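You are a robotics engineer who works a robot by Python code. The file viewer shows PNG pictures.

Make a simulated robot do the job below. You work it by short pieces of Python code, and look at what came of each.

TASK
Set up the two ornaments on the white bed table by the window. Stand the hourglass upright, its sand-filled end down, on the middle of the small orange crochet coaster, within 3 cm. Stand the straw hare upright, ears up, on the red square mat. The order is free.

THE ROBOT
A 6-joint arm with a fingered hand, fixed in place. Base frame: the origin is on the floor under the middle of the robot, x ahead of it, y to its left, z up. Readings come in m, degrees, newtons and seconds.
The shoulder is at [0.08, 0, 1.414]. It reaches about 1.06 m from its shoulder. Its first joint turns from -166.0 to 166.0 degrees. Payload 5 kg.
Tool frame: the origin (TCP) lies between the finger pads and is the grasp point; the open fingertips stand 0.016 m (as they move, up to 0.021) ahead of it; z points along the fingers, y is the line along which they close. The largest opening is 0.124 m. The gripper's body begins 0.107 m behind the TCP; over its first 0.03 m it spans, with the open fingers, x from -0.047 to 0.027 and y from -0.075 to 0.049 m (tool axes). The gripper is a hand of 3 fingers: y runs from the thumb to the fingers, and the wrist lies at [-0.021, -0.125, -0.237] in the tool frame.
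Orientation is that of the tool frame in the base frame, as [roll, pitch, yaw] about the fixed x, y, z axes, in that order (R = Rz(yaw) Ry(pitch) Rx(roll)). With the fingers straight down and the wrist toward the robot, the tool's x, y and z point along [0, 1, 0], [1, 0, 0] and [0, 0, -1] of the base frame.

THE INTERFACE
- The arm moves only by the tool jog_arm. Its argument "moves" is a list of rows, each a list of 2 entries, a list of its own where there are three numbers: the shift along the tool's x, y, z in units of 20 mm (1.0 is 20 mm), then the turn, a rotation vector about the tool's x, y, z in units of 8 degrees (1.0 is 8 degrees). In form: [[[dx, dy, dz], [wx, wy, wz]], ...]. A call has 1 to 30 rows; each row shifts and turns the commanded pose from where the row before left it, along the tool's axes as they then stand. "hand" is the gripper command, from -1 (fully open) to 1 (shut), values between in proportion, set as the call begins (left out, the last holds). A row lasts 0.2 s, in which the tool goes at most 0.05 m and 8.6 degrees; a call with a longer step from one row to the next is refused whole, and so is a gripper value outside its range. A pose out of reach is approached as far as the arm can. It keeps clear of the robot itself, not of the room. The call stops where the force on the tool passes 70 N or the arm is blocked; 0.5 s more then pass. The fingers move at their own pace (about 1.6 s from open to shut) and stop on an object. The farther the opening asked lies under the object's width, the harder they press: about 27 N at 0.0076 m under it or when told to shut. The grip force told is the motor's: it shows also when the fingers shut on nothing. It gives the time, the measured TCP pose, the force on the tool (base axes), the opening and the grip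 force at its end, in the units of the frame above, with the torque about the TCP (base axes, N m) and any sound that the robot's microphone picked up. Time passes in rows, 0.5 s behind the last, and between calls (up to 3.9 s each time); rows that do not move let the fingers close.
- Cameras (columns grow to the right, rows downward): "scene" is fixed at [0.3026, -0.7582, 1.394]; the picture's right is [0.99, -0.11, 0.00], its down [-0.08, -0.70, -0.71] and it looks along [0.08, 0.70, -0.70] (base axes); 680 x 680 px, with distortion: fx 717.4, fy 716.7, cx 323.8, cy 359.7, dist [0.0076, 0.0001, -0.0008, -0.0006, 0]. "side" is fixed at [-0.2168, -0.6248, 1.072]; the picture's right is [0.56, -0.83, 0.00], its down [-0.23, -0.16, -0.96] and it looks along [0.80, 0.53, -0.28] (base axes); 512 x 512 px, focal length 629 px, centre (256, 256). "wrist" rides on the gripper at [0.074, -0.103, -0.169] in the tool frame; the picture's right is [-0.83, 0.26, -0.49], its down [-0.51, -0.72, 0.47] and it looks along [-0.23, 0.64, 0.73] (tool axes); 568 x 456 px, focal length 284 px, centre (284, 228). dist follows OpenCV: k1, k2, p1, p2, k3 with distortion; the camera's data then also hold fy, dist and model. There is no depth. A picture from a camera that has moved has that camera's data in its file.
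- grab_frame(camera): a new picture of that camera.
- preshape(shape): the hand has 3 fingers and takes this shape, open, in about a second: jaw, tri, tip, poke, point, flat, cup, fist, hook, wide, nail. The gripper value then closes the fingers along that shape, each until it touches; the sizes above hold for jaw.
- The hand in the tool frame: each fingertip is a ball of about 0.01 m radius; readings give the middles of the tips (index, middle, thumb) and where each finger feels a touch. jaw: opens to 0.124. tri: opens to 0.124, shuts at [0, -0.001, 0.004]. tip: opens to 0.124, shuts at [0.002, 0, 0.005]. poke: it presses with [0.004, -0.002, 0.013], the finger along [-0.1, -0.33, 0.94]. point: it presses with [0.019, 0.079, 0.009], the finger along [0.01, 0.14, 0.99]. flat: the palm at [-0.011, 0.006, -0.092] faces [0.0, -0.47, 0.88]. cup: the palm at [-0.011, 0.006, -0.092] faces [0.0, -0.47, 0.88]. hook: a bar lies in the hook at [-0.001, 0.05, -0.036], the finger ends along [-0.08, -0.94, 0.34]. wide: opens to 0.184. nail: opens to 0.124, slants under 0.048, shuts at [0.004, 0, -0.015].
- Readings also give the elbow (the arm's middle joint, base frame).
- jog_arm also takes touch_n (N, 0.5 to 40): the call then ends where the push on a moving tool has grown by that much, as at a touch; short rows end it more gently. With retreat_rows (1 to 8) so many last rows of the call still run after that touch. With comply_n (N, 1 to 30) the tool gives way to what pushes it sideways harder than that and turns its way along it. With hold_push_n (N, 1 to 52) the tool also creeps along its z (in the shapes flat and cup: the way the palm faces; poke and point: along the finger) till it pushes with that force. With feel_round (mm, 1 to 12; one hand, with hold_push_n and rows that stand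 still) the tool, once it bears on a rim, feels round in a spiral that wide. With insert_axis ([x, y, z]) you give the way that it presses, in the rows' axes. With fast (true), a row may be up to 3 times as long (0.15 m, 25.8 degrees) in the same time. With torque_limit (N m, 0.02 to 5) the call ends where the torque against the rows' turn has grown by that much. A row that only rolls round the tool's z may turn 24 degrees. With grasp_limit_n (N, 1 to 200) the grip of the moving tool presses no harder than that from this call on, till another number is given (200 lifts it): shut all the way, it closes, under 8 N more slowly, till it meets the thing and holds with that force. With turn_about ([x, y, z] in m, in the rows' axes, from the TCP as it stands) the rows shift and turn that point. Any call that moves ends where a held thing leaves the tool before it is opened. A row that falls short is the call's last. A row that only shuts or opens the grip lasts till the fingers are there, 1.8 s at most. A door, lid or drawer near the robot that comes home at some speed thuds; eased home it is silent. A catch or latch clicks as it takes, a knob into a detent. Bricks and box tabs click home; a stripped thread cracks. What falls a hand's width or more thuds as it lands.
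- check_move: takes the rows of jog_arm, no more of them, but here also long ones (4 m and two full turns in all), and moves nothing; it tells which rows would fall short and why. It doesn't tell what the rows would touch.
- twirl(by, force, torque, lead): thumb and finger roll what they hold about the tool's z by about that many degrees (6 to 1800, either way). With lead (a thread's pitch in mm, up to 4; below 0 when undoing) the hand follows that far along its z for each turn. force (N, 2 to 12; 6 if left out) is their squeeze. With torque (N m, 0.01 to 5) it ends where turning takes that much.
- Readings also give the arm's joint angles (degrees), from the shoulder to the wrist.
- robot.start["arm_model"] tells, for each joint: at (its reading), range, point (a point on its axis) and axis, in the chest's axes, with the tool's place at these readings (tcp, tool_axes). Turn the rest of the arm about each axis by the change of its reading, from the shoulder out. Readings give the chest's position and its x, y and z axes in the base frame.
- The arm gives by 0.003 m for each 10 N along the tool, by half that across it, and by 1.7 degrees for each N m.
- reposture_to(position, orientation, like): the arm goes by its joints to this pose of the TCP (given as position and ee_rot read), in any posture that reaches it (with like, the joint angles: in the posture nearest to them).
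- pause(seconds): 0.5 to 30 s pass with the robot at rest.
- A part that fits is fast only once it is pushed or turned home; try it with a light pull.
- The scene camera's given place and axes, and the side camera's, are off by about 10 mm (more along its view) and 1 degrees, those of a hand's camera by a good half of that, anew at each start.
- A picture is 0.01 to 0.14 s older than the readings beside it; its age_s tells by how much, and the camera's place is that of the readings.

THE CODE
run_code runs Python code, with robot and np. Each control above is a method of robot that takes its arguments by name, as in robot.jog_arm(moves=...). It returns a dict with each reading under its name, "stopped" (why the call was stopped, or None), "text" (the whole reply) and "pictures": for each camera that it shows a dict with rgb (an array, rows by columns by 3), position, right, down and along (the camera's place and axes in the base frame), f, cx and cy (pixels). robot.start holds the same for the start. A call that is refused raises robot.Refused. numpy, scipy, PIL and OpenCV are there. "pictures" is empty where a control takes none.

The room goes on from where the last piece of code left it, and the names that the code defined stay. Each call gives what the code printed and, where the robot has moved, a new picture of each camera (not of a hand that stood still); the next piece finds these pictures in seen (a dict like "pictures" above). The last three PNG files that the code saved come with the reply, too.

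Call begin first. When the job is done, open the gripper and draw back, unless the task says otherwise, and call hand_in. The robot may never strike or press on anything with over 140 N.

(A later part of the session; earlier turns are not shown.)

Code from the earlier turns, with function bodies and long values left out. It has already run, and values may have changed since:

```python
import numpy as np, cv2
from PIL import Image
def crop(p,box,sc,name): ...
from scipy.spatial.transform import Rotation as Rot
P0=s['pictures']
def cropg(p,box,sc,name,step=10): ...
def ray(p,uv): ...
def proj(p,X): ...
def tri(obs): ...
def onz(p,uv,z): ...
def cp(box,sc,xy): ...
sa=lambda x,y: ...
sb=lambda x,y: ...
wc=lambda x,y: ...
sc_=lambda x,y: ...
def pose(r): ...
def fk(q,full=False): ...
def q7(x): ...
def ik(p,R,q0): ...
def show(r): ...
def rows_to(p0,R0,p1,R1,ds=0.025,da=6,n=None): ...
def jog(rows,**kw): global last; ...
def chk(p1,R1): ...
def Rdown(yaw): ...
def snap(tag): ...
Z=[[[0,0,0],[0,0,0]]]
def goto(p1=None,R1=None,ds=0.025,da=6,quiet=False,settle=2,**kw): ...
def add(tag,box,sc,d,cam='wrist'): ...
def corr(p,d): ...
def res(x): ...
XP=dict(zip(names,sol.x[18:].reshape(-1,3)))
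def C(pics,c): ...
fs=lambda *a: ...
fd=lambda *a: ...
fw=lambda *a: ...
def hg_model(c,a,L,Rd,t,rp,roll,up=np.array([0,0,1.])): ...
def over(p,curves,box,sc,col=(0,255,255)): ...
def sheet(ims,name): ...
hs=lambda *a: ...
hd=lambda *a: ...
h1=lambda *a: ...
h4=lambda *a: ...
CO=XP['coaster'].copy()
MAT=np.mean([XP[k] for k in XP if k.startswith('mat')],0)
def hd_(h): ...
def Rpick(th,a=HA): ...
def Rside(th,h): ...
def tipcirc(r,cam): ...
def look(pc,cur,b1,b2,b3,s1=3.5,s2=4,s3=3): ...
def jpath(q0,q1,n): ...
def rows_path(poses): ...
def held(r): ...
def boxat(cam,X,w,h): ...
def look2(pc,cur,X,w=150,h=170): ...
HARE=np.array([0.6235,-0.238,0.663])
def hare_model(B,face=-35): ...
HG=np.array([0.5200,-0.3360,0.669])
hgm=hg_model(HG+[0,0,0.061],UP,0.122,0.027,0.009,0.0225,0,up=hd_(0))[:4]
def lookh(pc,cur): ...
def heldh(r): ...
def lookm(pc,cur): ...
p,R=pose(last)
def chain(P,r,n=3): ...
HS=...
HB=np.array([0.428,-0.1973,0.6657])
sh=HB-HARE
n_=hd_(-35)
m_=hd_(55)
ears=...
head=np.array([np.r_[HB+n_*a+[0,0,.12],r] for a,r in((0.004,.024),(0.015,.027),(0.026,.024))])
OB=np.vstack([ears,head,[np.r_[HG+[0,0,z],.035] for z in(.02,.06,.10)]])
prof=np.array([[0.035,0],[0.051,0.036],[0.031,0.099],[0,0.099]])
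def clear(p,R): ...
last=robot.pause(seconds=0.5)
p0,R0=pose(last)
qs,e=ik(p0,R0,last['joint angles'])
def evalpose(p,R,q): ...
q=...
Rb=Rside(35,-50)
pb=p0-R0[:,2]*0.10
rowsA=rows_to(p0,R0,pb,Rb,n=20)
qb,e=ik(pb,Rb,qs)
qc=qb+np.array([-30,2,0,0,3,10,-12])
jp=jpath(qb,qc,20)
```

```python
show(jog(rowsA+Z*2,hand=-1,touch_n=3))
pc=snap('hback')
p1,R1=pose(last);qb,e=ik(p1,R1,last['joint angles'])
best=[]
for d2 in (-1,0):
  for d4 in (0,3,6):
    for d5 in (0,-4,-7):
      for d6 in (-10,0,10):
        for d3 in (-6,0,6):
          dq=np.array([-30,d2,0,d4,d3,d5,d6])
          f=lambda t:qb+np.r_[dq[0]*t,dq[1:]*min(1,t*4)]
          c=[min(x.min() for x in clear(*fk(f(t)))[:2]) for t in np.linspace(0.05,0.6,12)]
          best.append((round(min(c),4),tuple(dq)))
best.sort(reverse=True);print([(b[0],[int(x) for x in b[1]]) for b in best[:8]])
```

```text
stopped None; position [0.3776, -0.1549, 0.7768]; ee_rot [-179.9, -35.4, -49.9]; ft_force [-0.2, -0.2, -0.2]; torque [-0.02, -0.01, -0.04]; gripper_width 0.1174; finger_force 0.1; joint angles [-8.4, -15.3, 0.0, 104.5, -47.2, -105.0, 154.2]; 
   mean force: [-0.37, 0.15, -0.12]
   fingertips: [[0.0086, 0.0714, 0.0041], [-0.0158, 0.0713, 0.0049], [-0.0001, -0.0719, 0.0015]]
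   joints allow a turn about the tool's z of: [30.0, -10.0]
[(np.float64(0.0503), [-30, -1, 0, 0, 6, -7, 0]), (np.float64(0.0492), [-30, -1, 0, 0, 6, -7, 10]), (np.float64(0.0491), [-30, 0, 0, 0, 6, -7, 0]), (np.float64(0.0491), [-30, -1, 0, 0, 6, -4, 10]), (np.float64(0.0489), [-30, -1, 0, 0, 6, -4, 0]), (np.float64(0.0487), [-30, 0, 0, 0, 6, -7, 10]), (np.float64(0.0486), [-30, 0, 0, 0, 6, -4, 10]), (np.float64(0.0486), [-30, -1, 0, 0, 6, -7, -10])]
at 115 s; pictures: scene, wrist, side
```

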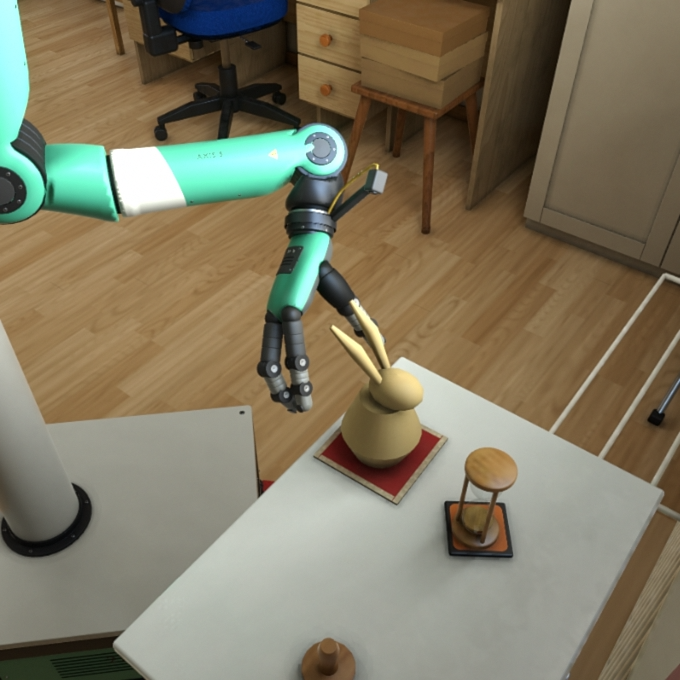

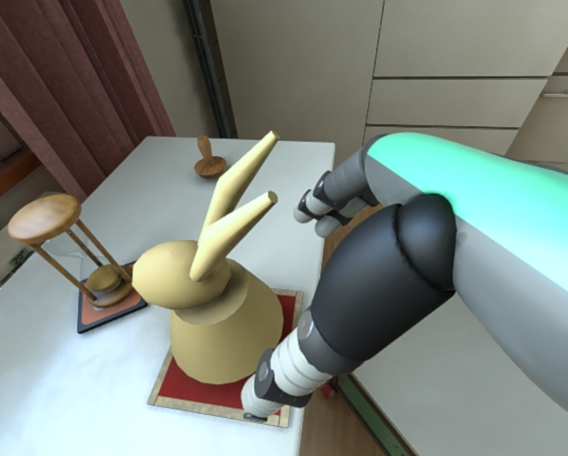

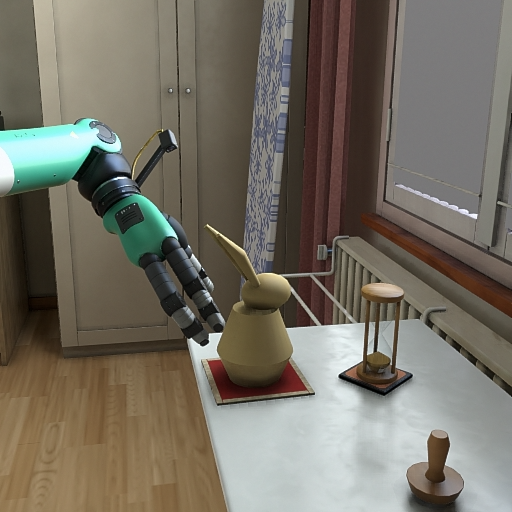

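```python
dq=np.array([-30,0,0,0,6,-4,5])
f=lambda t:qb+np.r_[dq[0]*t,dq[1:]*min(1,t*4)]
jp=[fk(f(t)) for t in np.linspace(0,1,25)]
rows=rows_path(jp);t_=robot.check_move(moves=rows)['text'];print(t_)
assert t_.startswith('every row')
show(jog(rows+Z*2))
p,R=pose(last)
tgt=p+[0.04,0.0,0.06];t_=chk(tgt,R);print(t_)
if t_.startswith('every row'): goto(tgt,R,ds=0.012)
last=robot.pause(seconds=2)
pc=snap('final')
hm2=hare_model(HB)[:3]
a_,b_=C(pc,'scene'),C(pc,'side')
sheet([over(a_,hm2+hgm,(300,290,540,580),2.6),over(b_,hm2+hgm,(190,210,430,420),2.8)],'a.png')
print('hourglass off coaster middle',np.linalg.norm((HG-CO)[:2]),'hare off mat middle',np.linalg.norm((HB-MAT)[:2]))
# did anything else move?
d=np.abs(cv2.GaussianBlur(pc['scene']['rgb'],(5,5),0).astype(int)-cv2.GaussianBlur(P0['scene']['rgb'],(5,5),0)).max(2)
Image.fromarray(np.clip(d*3,0,255).astype(np.uint8)).save('b.png')
```

```text
every row is in reach
fingertips at the last pose, as now bent (base frame): [[0.366, -0.05, 0.761], [0.348, -0.04, 0.747], [0.422, 0.082, 0.764]]
stopped None; position [0.3895, 0.0182, 0.7626]; ee_rot [-177.0, -31.6, -27.8]; ft_force [0.3, 1.0, -1.1]; torque [-0.03, 0.0, 0.0]; gripper_width 0.1174; finger_force 0.0; joint angles [-38.6, -15.2, 0.0, 104.6, -41.2, -109.3, 159.2]; 
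   mean force: [-0.06, 0.32, 0.34]
   fingertips: [[0.0086, 0.0714, 0.0041], [-0.0158, 0.0713, 0.0049], [-0.0001, -0.0719, 0.0015]]
   joints allow a turn about the tool's z of: [20.0, -100.0]
every row is in reach
fingertips at the last pose, as now bent (base frame): [[0.406, -0.051, 0.821], [0.388, -0.041, 0.807], [0.462, 0.081, 0.825]]
stopped None; position [0.4273, 0.0178, 0.8217]; ee_rot [-176.9, -31.4, -27.9]; ft_force [0.0, -0.9, 0.0]; torque [0.02, -0.02, -0.01]; gripper_width 0.1174; finger_force 0.0; joint angles [-34.2, -11.2, 0.0, 110.5, -44.7, -113.6, 148.6]; 
   mean force: [0.02, 0.06, 0.1]
   fingertips: [[0.0086, 0.0714, 0.0041], [-0.0158, 0.0713, 0.0049], [-0.0001, -0.0719, 0.0015]]
   joints allow a turn about the tool's z of: [0.0, -90.0]
hourglass off coaster middle 0.002161325179618492 hare off mat middle 0.0008113852504507646
at 127 s; pictures: scene, wrist, side, a.png, b.png
```

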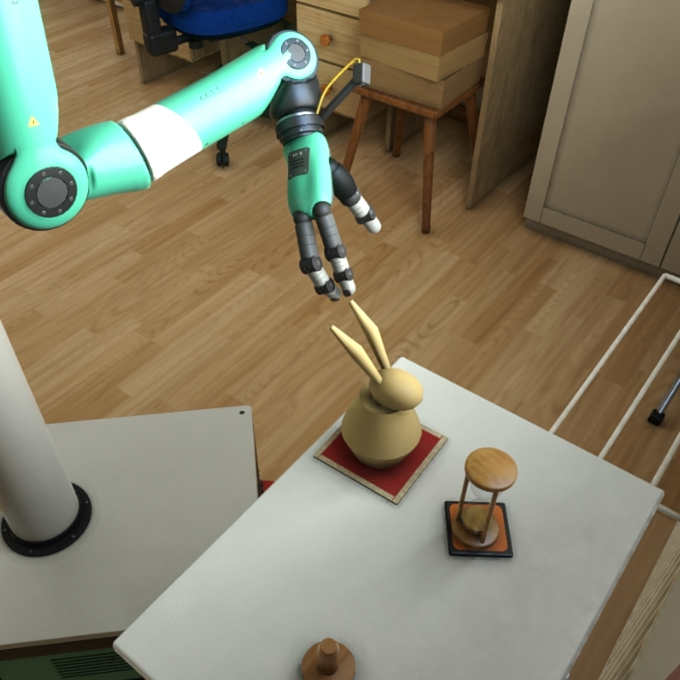

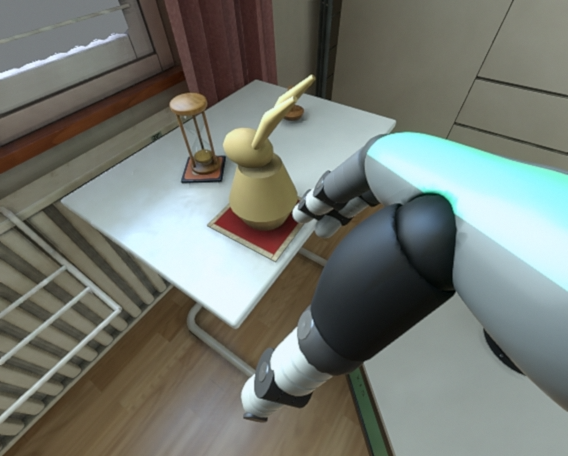

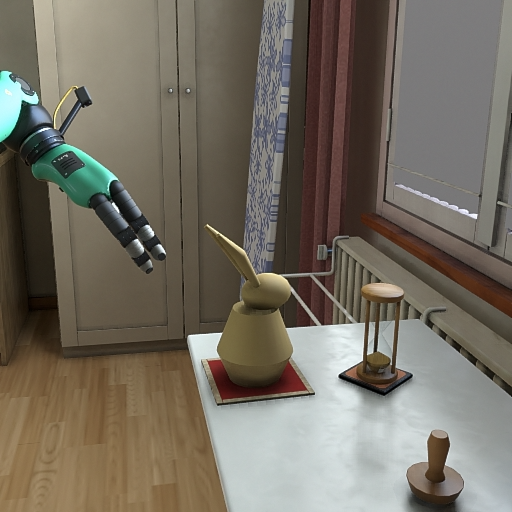

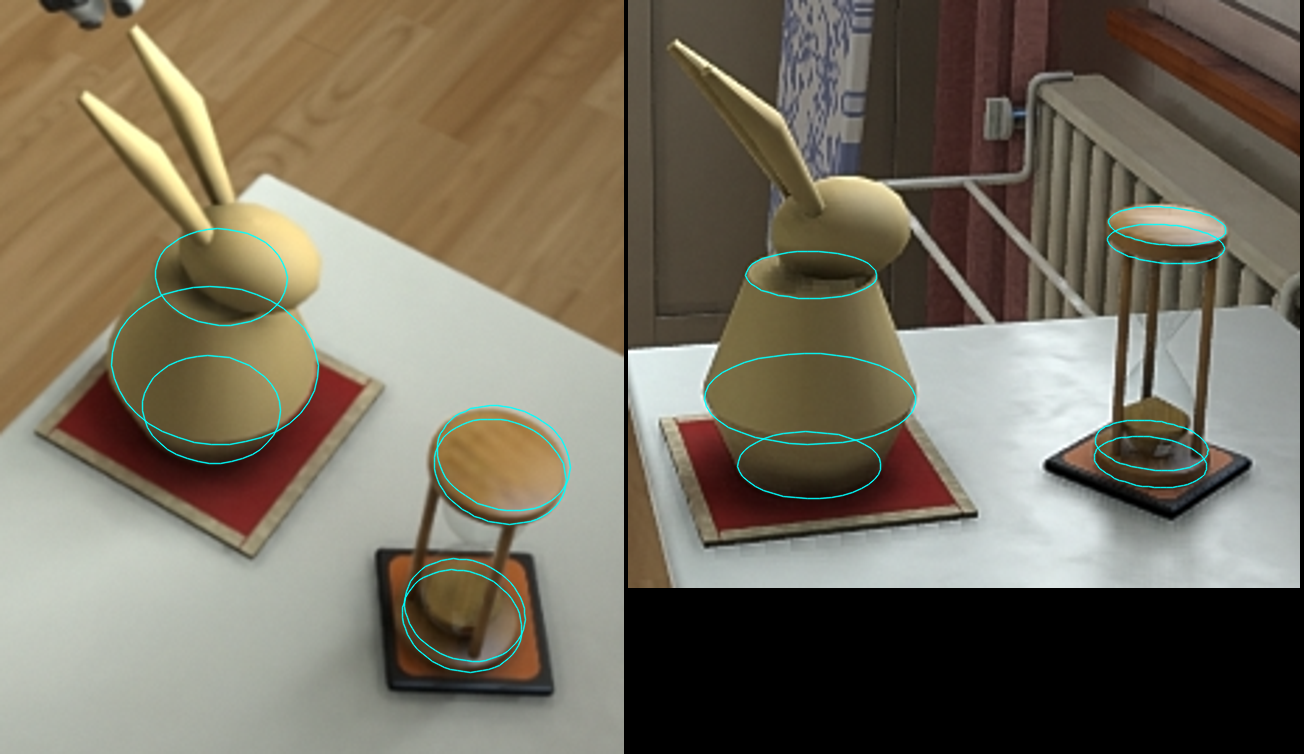

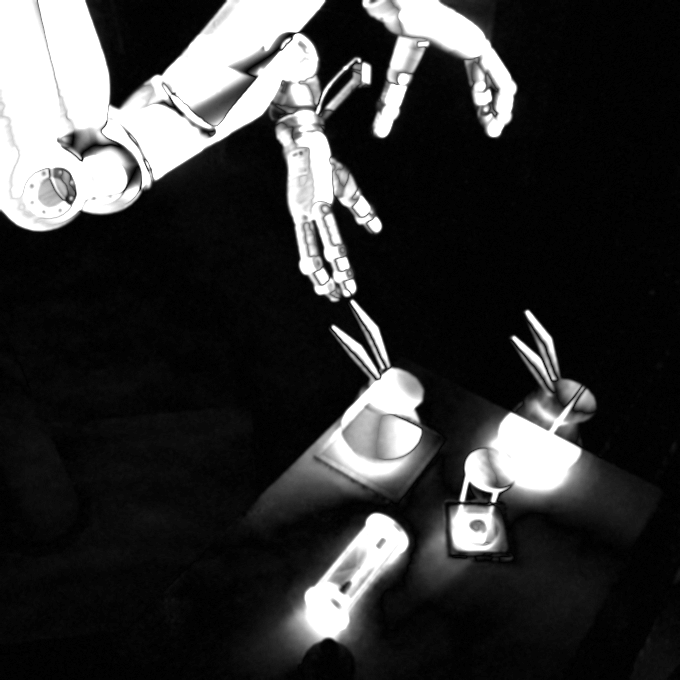

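```python
p1,R1=pose(last);qb,e=ik(p1,R1,last['joint angles'])
jp=jpath(qb,qb+np.array([-15,3,0,5,0,8,0]),14)
rows=rows_path(jp);t_=robot.check_move(moves=rows)['text'];print(t_)
if t_.startswith('every row'): show(jog(rows+Z*2))
print(np.array([c.min() for c in clear(*pose(last))]))
```

```text
every row is in reach
fingertips at the last pose, as now bent (base frame): [[0.472, 0.094, 0.863], [0.454, 0.1, 0.847], [0.475, 0.234, 0.893]]
stopped None; position [0.4675, 0.1641, 0.8789]; ee_rot [-162.6, -38.6, -15.8]; ft_force [-0.2, -0.3, 0.7]; torque [0.04, 0.0, -0.01]; gripper_width 0.1174; finger_force 0.2; joint angles [-49.1, -8.0, 0.0, 115.7, -44.5, -106.0, 148.3]; 
   mean force: [0.26, -0.05, -0.24]
   fingertips: [[0.0086, 0.0714, 0.0041], [-0.0158, 0.0713, 0.0049], [-0.0001, -0.0719, 0.0015]]
   joints allow a turn about the tool's z of: [30.0, -110.0]
[0.2117 0.2618 0.1724]
at 132 s; pictures: scene, wrist, side
```

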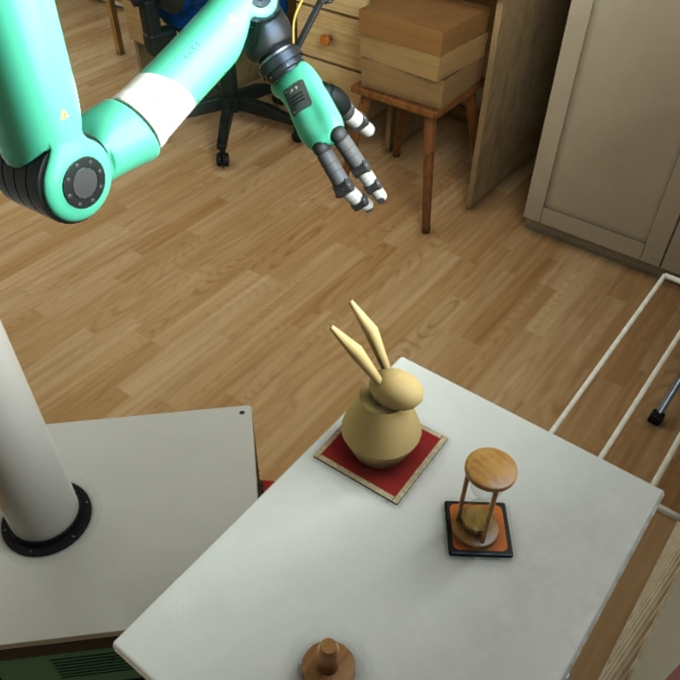

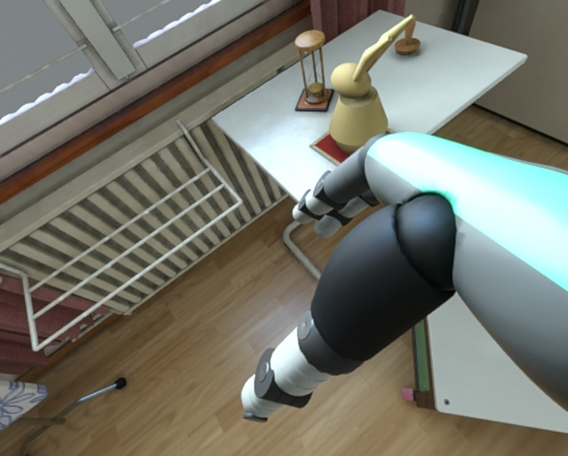

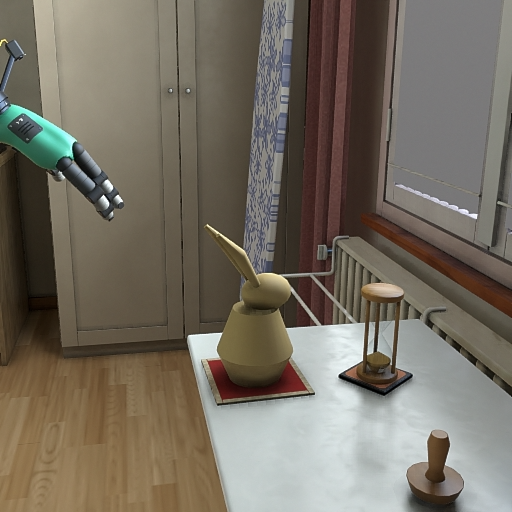

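Request:
hand_in()

```text
Handed in.
```

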